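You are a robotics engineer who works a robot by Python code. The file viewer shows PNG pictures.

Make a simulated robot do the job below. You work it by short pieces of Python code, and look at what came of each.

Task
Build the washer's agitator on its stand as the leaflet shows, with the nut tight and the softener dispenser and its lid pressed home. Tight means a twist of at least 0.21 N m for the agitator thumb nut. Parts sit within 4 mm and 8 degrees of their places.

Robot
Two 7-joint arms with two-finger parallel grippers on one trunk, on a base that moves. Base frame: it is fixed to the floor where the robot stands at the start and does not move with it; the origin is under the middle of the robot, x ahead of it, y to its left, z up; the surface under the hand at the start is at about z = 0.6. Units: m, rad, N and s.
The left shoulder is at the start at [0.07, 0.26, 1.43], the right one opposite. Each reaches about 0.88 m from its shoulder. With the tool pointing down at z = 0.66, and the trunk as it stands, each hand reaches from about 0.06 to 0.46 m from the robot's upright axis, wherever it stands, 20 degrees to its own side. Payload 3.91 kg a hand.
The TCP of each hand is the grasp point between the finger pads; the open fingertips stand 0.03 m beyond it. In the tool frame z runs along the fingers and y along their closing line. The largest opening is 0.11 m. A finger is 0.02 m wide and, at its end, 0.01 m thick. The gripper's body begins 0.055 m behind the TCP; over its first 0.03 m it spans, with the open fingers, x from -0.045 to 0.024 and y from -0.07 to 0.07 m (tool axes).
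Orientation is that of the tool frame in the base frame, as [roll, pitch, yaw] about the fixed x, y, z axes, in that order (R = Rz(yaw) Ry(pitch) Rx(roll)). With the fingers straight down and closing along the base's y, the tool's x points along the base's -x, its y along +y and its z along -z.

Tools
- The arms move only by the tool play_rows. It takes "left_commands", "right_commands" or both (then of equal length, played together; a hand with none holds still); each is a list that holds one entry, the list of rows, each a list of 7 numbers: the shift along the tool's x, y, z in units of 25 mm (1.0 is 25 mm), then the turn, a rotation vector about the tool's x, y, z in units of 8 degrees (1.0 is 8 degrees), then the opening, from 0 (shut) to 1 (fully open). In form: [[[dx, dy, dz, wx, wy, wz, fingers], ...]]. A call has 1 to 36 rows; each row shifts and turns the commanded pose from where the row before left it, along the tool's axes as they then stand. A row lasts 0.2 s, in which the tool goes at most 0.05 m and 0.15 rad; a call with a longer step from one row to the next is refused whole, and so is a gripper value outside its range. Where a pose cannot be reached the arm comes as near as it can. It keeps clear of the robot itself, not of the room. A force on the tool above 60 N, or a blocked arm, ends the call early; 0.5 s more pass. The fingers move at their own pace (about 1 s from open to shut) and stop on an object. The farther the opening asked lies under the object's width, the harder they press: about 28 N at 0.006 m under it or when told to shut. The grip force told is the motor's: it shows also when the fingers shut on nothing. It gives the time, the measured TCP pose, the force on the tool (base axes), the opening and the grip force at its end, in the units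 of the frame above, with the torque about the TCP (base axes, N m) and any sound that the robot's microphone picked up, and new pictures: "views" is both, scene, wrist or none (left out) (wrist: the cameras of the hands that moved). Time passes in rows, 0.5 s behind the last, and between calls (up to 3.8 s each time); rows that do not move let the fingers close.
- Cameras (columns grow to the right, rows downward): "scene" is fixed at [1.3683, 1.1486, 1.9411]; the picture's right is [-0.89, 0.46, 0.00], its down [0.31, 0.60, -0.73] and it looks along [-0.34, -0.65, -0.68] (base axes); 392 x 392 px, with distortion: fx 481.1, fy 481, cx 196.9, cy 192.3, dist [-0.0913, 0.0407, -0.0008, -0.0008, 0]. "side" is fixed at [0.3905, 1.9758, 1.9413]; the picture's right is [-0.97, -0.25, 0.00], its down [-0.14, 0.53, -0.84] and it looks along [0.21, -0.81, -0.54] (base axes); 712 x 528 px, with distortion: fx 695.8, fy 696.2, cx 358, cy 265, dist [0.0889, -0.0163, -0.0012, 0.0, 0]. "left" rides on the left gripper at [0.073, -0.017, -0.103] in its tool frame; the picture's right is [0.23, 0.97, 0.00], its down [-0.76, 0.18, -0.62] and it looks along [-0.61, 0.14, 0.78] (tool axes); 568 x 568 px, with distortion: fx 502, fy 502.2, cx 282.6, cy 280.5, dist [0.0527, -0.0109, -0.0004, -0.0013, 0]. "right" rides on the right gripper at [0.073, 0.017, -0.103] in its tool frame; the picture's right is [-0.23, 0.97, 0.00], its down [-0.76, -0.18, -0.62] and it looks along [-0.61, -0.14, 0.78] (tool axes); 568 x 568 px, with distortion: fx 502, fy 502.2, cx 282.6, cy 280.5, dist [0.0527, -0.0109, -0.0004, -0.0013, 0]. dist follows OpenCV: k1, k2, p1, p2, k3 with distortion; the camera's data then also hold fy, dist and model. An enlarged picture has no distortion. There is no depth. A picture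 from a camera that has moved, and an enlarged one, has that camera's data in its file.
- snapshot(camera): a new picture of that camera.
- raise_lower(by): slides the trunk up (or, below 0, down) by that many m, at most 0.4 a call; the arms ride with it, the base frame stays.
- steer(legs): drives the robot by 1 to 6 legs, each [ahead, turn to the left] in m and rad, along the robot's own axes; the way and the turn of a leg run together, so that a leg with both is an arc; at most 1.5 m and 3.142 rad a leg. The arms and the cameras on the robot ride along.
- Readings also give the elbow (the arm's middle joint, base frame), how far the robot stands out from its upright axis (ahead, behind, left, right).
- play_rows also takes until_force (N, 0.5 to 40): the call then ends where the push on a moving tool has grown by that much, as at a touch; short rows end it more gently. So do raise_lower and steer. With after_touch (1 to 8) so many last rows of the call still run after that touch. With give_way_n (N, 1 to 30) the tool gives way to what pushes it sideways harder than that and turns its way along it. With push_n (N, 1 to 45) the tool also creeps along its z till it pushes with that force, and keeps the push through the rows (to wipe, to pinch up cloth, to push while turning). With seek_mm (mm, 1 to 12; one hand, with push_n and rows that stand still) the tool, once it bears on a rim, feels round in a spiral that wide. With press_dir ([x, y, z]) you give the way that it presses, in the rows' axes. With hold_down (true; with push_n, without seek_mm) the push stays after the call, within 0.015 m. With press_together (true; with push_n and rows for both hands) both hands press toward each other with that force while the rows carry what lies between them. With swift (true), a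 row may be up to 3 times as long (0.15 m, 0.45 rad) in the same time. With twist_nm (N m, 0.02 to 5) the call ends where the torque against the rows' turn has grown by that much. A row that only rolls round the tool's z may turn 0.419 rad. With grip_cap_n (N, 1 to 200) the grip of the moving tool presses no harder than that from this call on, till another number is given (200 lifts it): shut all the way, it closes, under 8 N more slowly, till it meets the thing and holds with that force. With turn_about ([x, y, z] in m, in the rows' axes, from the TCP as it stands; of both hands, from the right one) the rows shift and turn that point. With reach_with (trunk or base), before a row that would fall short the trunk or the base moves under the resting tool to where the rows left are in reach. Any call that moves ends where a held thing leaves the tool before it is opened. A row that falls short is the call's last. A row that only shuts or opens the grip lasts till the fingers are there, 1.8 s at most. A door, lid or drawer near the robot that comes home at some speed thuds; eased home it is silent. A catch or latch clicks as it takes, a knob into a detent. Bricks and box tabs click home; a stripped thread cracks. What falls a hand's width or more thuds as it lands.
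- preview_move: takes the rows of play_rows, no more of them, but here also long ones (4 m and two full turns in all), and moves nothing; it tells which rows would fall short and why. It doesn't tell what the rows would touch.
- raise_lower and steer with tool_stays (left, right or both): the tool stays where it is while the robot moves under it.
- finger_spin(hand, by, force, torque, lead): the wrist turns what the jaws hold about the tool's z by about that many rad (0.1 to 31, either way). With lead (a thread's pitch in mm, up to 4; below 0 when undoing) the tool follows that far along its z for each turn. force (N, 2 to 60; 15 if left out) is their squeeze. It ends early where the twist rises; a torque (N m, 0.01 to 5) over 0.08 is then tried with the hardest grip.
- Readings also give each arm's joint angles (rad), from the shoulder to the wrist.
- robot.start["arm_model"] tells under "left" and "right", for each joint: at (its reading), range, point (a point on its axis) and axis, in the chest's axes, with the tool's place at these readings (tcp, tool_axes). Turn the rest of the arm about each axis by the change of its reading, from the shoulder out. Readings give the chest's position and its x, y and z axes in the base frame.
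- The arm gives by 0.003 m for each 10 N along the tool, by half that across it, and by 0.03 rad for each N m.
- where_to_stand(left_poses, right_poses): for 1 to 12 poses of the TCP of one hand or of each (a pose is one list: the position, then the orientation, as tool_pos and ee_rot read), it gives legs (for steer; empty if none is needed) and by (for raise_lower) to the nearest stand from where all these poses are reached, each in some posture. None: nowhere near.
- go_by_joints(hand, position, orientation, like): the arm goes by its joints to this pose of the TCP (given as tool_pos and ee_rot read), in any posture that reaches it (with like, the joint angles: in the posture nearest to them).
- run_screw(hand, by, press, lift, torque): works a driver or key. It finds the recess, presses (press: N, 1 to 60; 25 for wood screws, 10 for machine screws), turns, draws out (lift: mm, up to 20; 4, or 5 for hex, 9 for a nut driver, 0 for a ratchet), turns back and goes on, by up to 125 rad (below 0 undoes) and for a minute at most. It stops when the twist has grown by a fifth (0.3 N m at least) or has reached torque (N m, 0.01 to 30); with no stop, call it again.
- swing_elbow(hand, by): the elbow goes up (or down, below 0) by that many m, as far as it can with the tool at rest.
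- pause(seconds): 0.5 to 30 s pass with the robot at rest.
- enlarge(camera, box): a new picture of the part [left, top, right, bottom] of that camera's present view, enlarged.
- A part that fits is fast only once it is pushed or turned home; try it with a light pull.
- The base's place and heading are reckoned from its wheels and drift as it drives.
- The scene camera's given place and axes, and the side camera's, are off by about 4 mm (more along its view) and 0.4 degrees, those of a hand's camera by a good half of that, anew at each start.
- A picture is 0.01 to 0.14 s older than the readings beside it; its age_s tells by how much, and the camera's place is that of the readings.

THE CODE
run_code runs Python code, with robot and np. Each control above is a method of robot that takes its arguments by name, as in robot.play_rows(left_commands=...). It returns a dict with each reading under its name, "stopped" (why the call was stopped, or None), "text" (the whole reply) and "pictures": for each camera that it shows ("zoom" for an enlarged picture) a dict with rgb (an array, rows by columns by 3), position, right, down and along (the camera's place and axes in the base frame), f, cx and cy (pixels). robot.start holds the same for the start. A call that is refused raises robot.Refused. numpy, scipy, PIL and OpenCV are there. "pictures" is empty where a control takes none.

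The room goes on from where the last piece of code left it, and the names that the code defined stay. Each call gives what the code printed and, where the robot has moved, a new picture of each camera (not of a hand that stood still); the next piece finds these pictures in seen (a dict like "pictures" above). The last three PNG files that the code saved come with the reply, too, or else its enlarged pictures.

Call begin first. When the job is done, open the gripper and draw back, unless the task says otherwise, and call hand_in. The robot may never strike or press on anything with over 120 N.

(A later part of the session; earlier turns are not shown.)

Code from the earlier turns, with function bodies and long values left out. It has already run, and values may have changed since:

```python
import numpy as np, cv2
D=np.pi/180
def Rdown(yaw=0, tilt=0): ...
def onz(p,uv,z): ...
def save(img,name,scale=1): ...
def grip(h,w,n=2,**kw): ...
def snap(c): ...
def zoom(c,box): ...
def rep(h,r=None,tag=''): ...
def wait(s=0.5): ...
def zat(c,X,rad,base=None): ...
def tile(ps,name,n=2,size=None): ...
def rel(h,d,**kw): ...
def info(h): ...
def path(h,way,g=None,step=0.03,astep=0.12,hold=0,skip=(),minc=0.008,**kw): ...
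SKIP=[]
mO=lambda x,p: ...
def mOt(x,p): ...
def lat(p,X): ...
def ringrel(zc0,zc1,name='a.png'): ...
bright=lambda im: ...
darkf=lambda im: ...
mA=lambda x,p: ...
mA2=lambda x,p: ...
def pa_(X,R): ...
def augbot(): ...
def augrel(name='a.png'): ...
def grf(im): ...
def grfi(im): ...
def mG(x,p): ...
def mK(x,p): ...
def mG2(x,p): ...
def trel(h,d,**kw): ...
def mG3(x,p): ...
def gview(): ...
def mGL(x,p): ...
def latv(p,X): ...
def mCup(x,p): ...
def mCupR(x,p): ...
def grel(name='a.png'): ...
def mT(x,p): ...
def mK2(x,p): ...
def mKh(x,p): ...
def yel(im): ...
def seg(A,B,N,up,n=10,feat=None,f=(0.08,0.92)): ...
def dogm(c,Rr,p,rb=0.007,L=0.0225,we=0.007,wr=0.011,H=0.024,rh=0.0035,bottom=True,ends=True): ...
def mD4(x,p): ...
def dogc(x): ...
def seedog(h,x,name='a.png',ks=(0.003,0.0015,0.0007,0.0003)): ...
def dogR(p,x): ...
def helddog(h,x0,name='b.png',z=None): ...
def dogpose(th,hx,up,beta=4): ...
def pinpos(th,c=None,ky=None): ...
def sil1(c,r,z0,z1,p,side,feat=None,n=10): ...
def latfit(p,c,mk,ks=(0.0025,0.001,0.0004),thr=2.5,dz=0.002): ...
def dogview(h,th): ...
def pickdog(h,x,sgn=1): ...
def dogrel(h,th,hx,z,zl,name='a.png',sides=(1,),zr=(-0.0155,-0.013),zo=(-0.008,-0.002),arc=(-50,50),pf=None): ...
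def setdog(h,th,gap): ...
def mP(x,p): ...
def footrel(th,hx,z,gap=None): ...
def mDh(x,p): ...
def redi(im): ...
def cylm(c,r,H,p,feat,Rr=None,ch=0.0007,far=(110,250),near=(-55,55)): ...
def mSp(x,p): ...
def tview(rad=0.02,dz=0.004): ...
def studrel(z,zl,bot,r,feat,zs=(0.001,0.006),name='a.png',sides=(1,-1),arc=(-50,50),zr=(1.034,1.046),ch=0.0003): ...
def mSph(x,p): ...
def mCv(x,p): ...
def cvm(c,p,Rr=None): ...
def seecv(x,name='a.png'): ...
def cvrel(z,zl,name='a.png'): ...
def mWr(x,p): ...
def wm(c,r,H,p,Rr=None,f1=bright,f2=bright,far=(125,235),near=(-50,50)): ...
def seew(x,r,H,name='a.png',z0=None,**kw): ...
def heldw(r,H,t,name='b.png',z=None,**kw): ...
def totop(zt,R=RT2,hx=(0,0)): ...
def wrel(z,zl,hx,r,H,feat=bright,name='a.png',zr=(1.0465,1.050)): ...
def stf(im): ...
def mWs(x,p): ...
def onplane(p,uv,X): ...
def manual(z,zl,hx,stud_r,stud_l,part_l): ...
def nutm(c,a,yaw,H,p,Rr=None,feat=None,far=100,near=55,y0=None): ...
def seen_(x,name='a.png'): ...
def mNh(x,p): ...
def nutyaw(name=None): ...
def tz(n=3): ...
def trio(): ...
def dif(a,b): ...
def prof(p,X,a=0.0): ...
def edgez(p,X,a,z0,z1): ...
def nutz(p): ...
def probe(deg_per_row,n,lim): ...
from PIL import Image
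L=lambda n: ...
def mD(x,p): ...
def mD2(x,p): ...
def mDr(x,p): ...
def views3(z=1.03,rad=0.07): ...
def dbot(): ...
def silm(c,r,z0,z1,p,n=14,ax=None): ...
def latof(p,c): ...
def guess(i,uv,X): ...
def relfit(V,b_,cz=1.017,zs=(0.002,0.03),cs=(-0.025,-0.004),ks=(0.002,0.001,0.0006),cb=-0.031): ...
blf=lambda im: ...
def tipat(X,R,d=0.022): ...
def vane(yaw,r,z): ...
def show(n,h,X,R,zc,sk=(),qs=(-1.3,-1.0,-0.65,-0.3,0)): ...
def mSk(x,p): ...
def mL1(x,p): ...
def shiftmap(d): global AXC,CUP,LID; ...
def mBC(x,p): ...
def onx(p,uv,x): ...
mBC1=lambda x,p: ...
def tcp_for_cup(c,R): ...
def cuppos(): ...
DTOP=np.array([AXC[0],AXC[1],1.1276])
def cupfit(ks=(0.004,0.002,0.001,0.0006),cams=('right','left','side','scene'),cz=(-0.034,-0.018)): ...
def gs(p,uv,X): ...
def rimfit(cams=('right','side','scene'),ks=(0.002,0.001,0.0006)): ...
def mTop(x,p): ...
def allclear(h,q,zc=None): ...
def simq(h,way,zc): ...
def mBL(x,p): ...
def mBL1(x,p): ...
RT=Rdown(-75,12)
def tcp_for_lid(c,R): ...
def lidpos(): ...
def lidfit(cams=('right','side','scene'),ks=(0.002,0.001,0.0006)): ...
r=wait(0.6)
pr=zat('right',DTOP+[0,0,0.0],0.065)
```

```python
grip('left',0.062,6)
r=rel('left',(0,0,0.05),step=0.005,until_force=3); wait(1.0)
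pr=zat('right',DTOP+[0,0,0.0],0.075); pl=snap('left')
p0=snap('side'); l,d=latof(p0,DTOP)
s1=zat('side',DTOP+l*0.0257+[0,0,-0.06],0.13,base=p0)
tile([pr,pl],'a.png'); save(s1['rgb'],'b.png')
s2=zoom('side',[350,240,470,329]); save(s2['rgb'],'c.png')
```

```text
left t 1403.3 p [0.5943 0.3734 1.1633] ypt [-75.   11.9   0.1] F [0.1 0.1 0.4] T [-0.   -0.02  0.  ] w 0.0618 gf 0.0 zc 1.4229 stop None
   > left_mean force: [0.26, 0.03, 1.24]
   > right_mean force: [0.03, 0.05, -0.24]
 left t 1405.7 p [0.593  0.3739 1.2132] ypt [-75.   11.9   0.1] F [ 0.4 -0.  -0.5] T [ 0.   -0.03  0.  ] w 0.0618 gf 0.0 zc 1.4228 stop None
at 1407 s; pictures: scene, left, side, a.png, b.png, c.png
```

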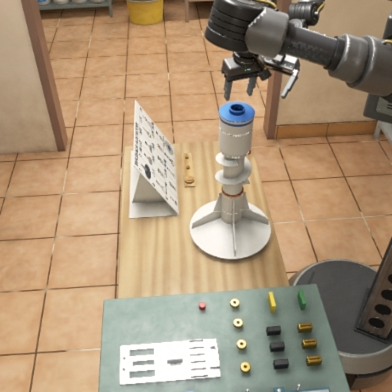

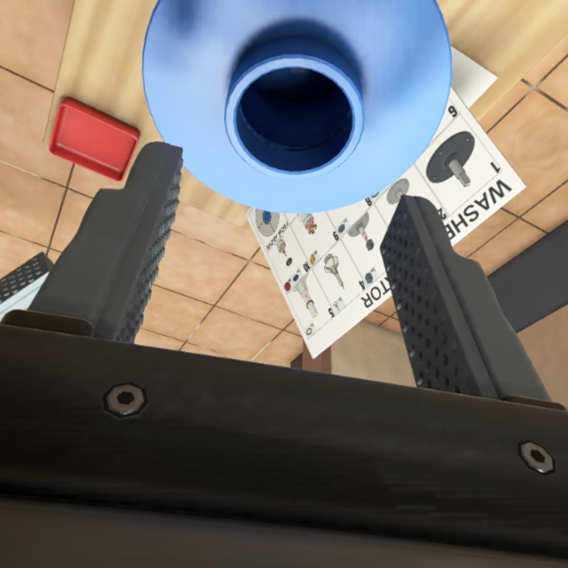

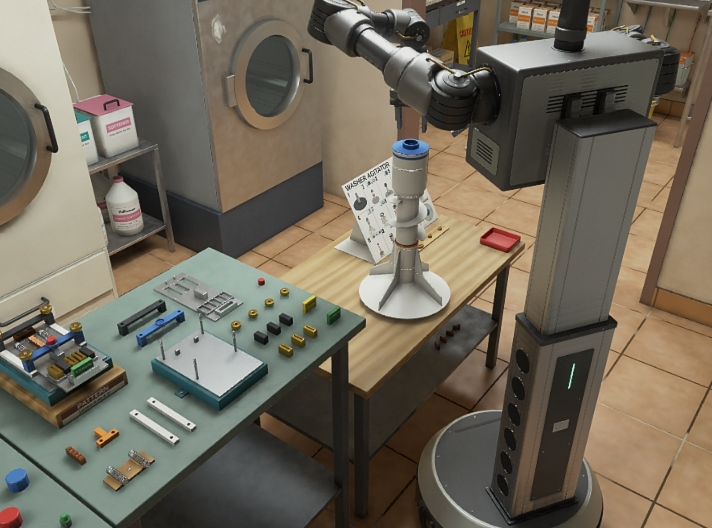

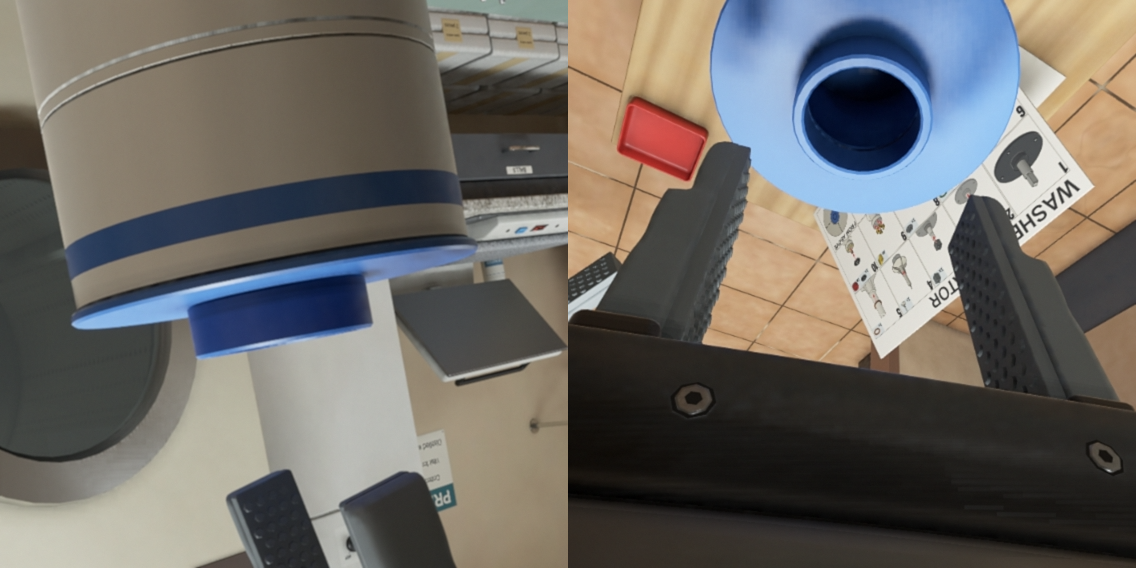

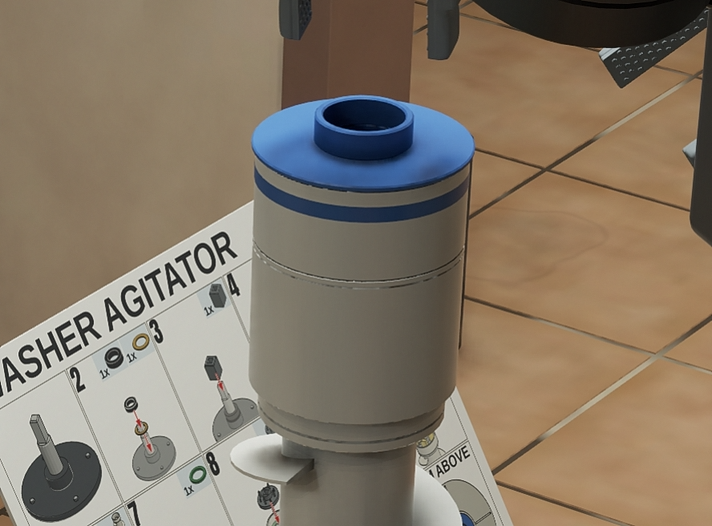

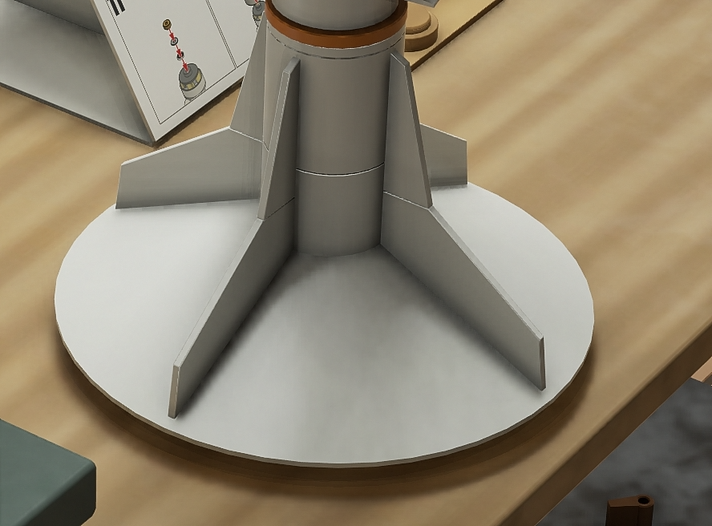

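```python
z=0.66
A_=onz(s2,np.array([543.,338.]),z); B_=onz(s2,np.array([122.,165.]),z); C_=onz(s2,np.array([466.,141.]),z); E_=onz(s2,np.array([177.,367.]),z)
d=B_-A_; e=E_-C_; print('vane yaw %.1f %.1f'%(np.arctan2(d[1],d[0])/D,np.arctan2(e[1],e[0])/D-90))
path('left',[((0.62,0.41,1.245),RT,1.0),((0.68,0.47,1.25),Rdown(-70,12),1.0),((0.76,0.58,1.25),Rdown(-60,12),1.0)],step=0.02)
SKIP[:]=[]
path('right',[((0.43,0.17,1.17),Rdown(48,45),1.0)],step=0.02)
r=wait(3.0); rep('left',r); info('left'); info('right')
sd=snap('side'); sc=snap('scene')
a0=np.array(Image.open('pics/000_side.png').convert('RGB')); c0_=np.array(Image.open('pics/000_scene.png').convert('RGB'))
tile([a0,sd['rgb']],'a.png'); tile([cv2.resize(c0_,None,fx=1.6,fy=1.6),cv2.resize(np.ascontiguousarray(sc['rgb']),None,fx=1.6,fy=1.6)],'b.png')
full=zoom('side',[270,125,545,329]); save(full['rgb'],'c.png',1.3)
```

```text
vane yaw 0.2 -0.3
 left t 1410.2 p [0.7623 0.5801 1.25  ] ypt [-59.9  11.4   0.1] F [0.9 0.2 0.5] T [0.02 0.03 0.02] w 0.1101 gf 0.1 zc 1.4227 stop None
 right t 1412.0 p [0.4287 0.1694 1.1693] ypt [48.1 44.9 -0.2] F [-0.6  0.3 -0.6] T [-0.02  0.02  0.01] w 0.1099 gf 0.0 zc 1.4227 stop None
 left t 1415.0 p [0.7611 0.5798 1.2518] ypt [-59.9  11.4   0.3] F [-0.6  0.2 -0.4] T [-0.01 -0.02 -0.02] w 0.1101 gf 0.0 zc 1.4227 stop None
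   > left_mean force: [-0.03, 0.03, 0.03]
   > right_mean force: [0.12, 0.07, 0.1]
   q [2.135, 1.03, -2.087, 1.888, -1.276, 0.183, 1.963] (0.232, 'agi', 10)
   q [1.628, 0.778, -1.923, 2.117, -0.504, -0.003, 1.393] (0.236, 'agi', 12)
at 1415 s; pictures: scene, right, left, side, a.png, b.png, c.png
```

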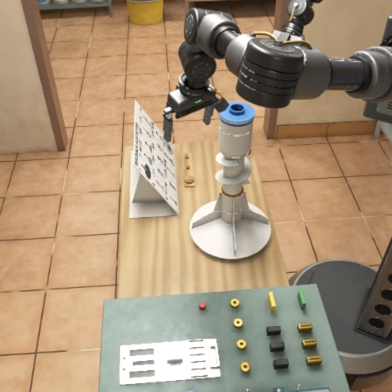

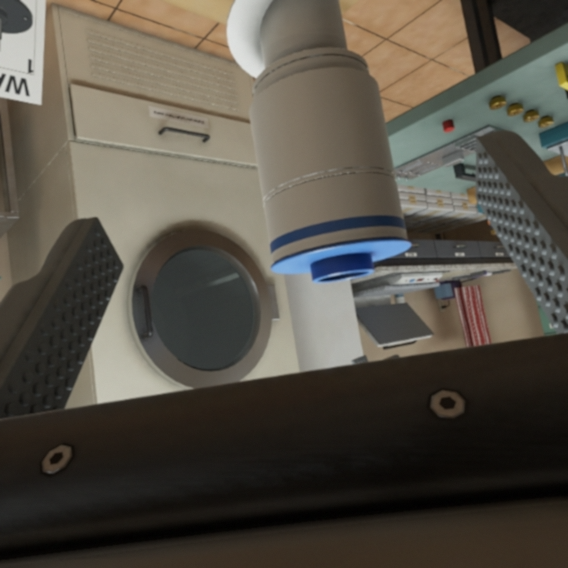

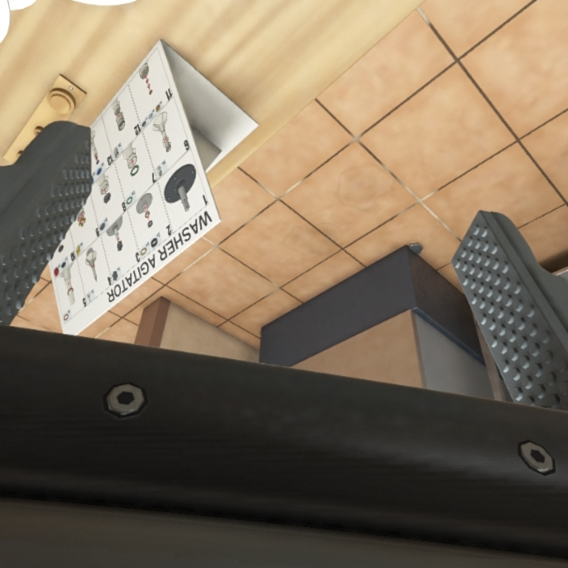

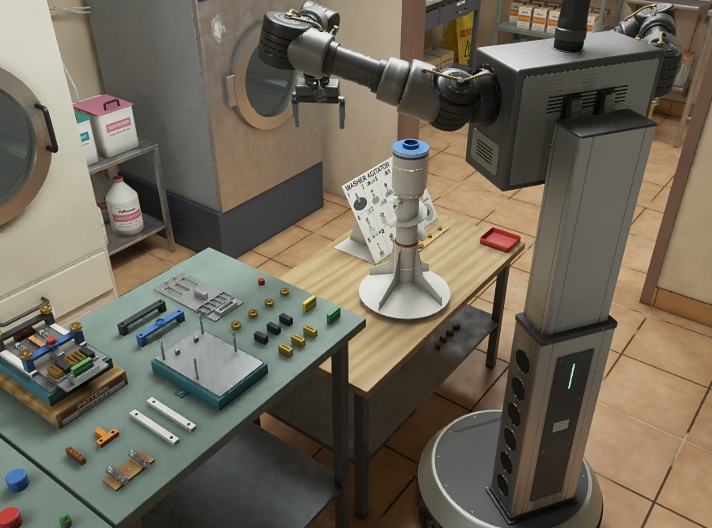

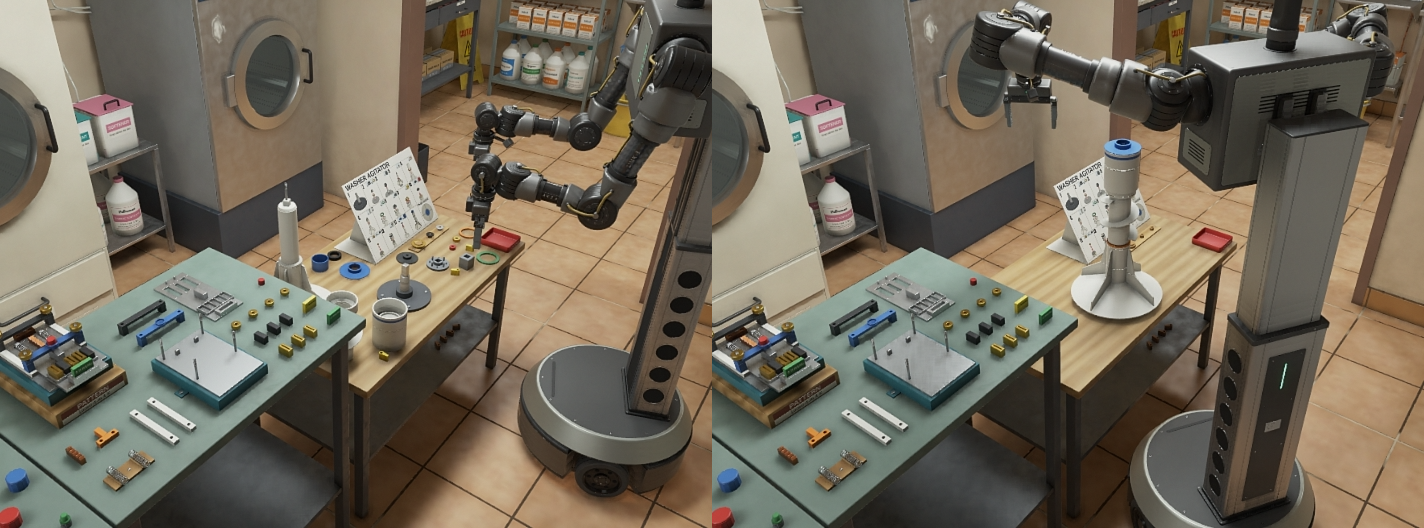

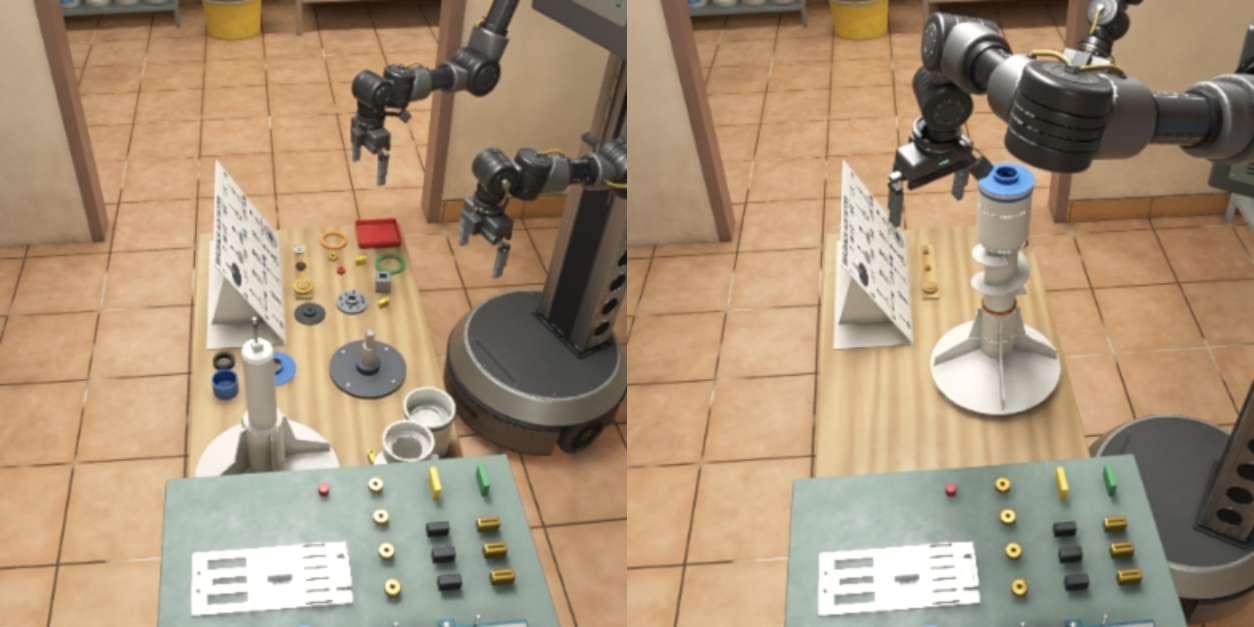

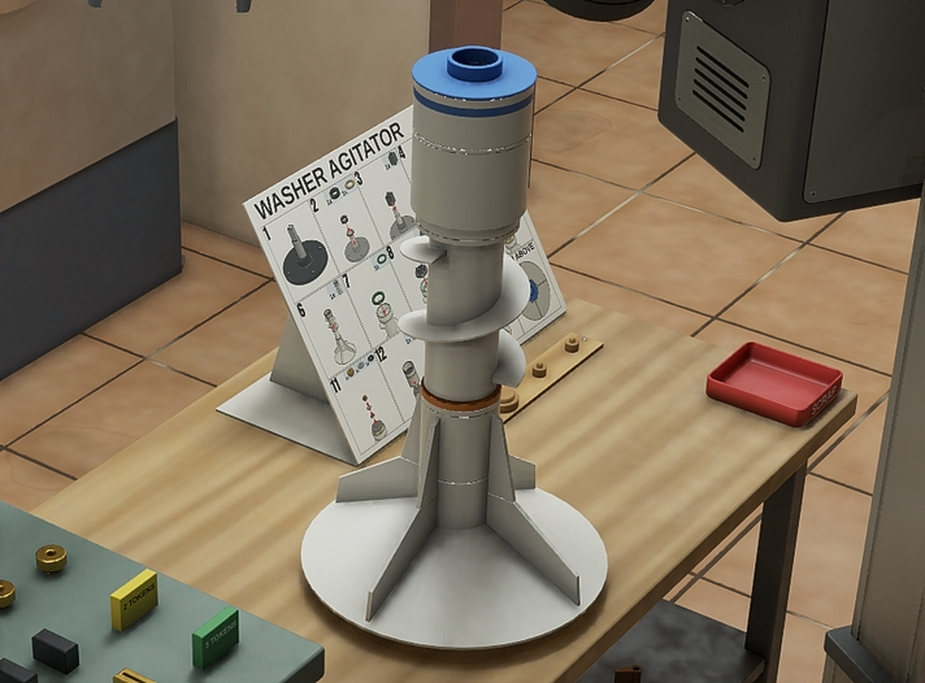

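Request:
hand_in()

```text
Handed in.
```

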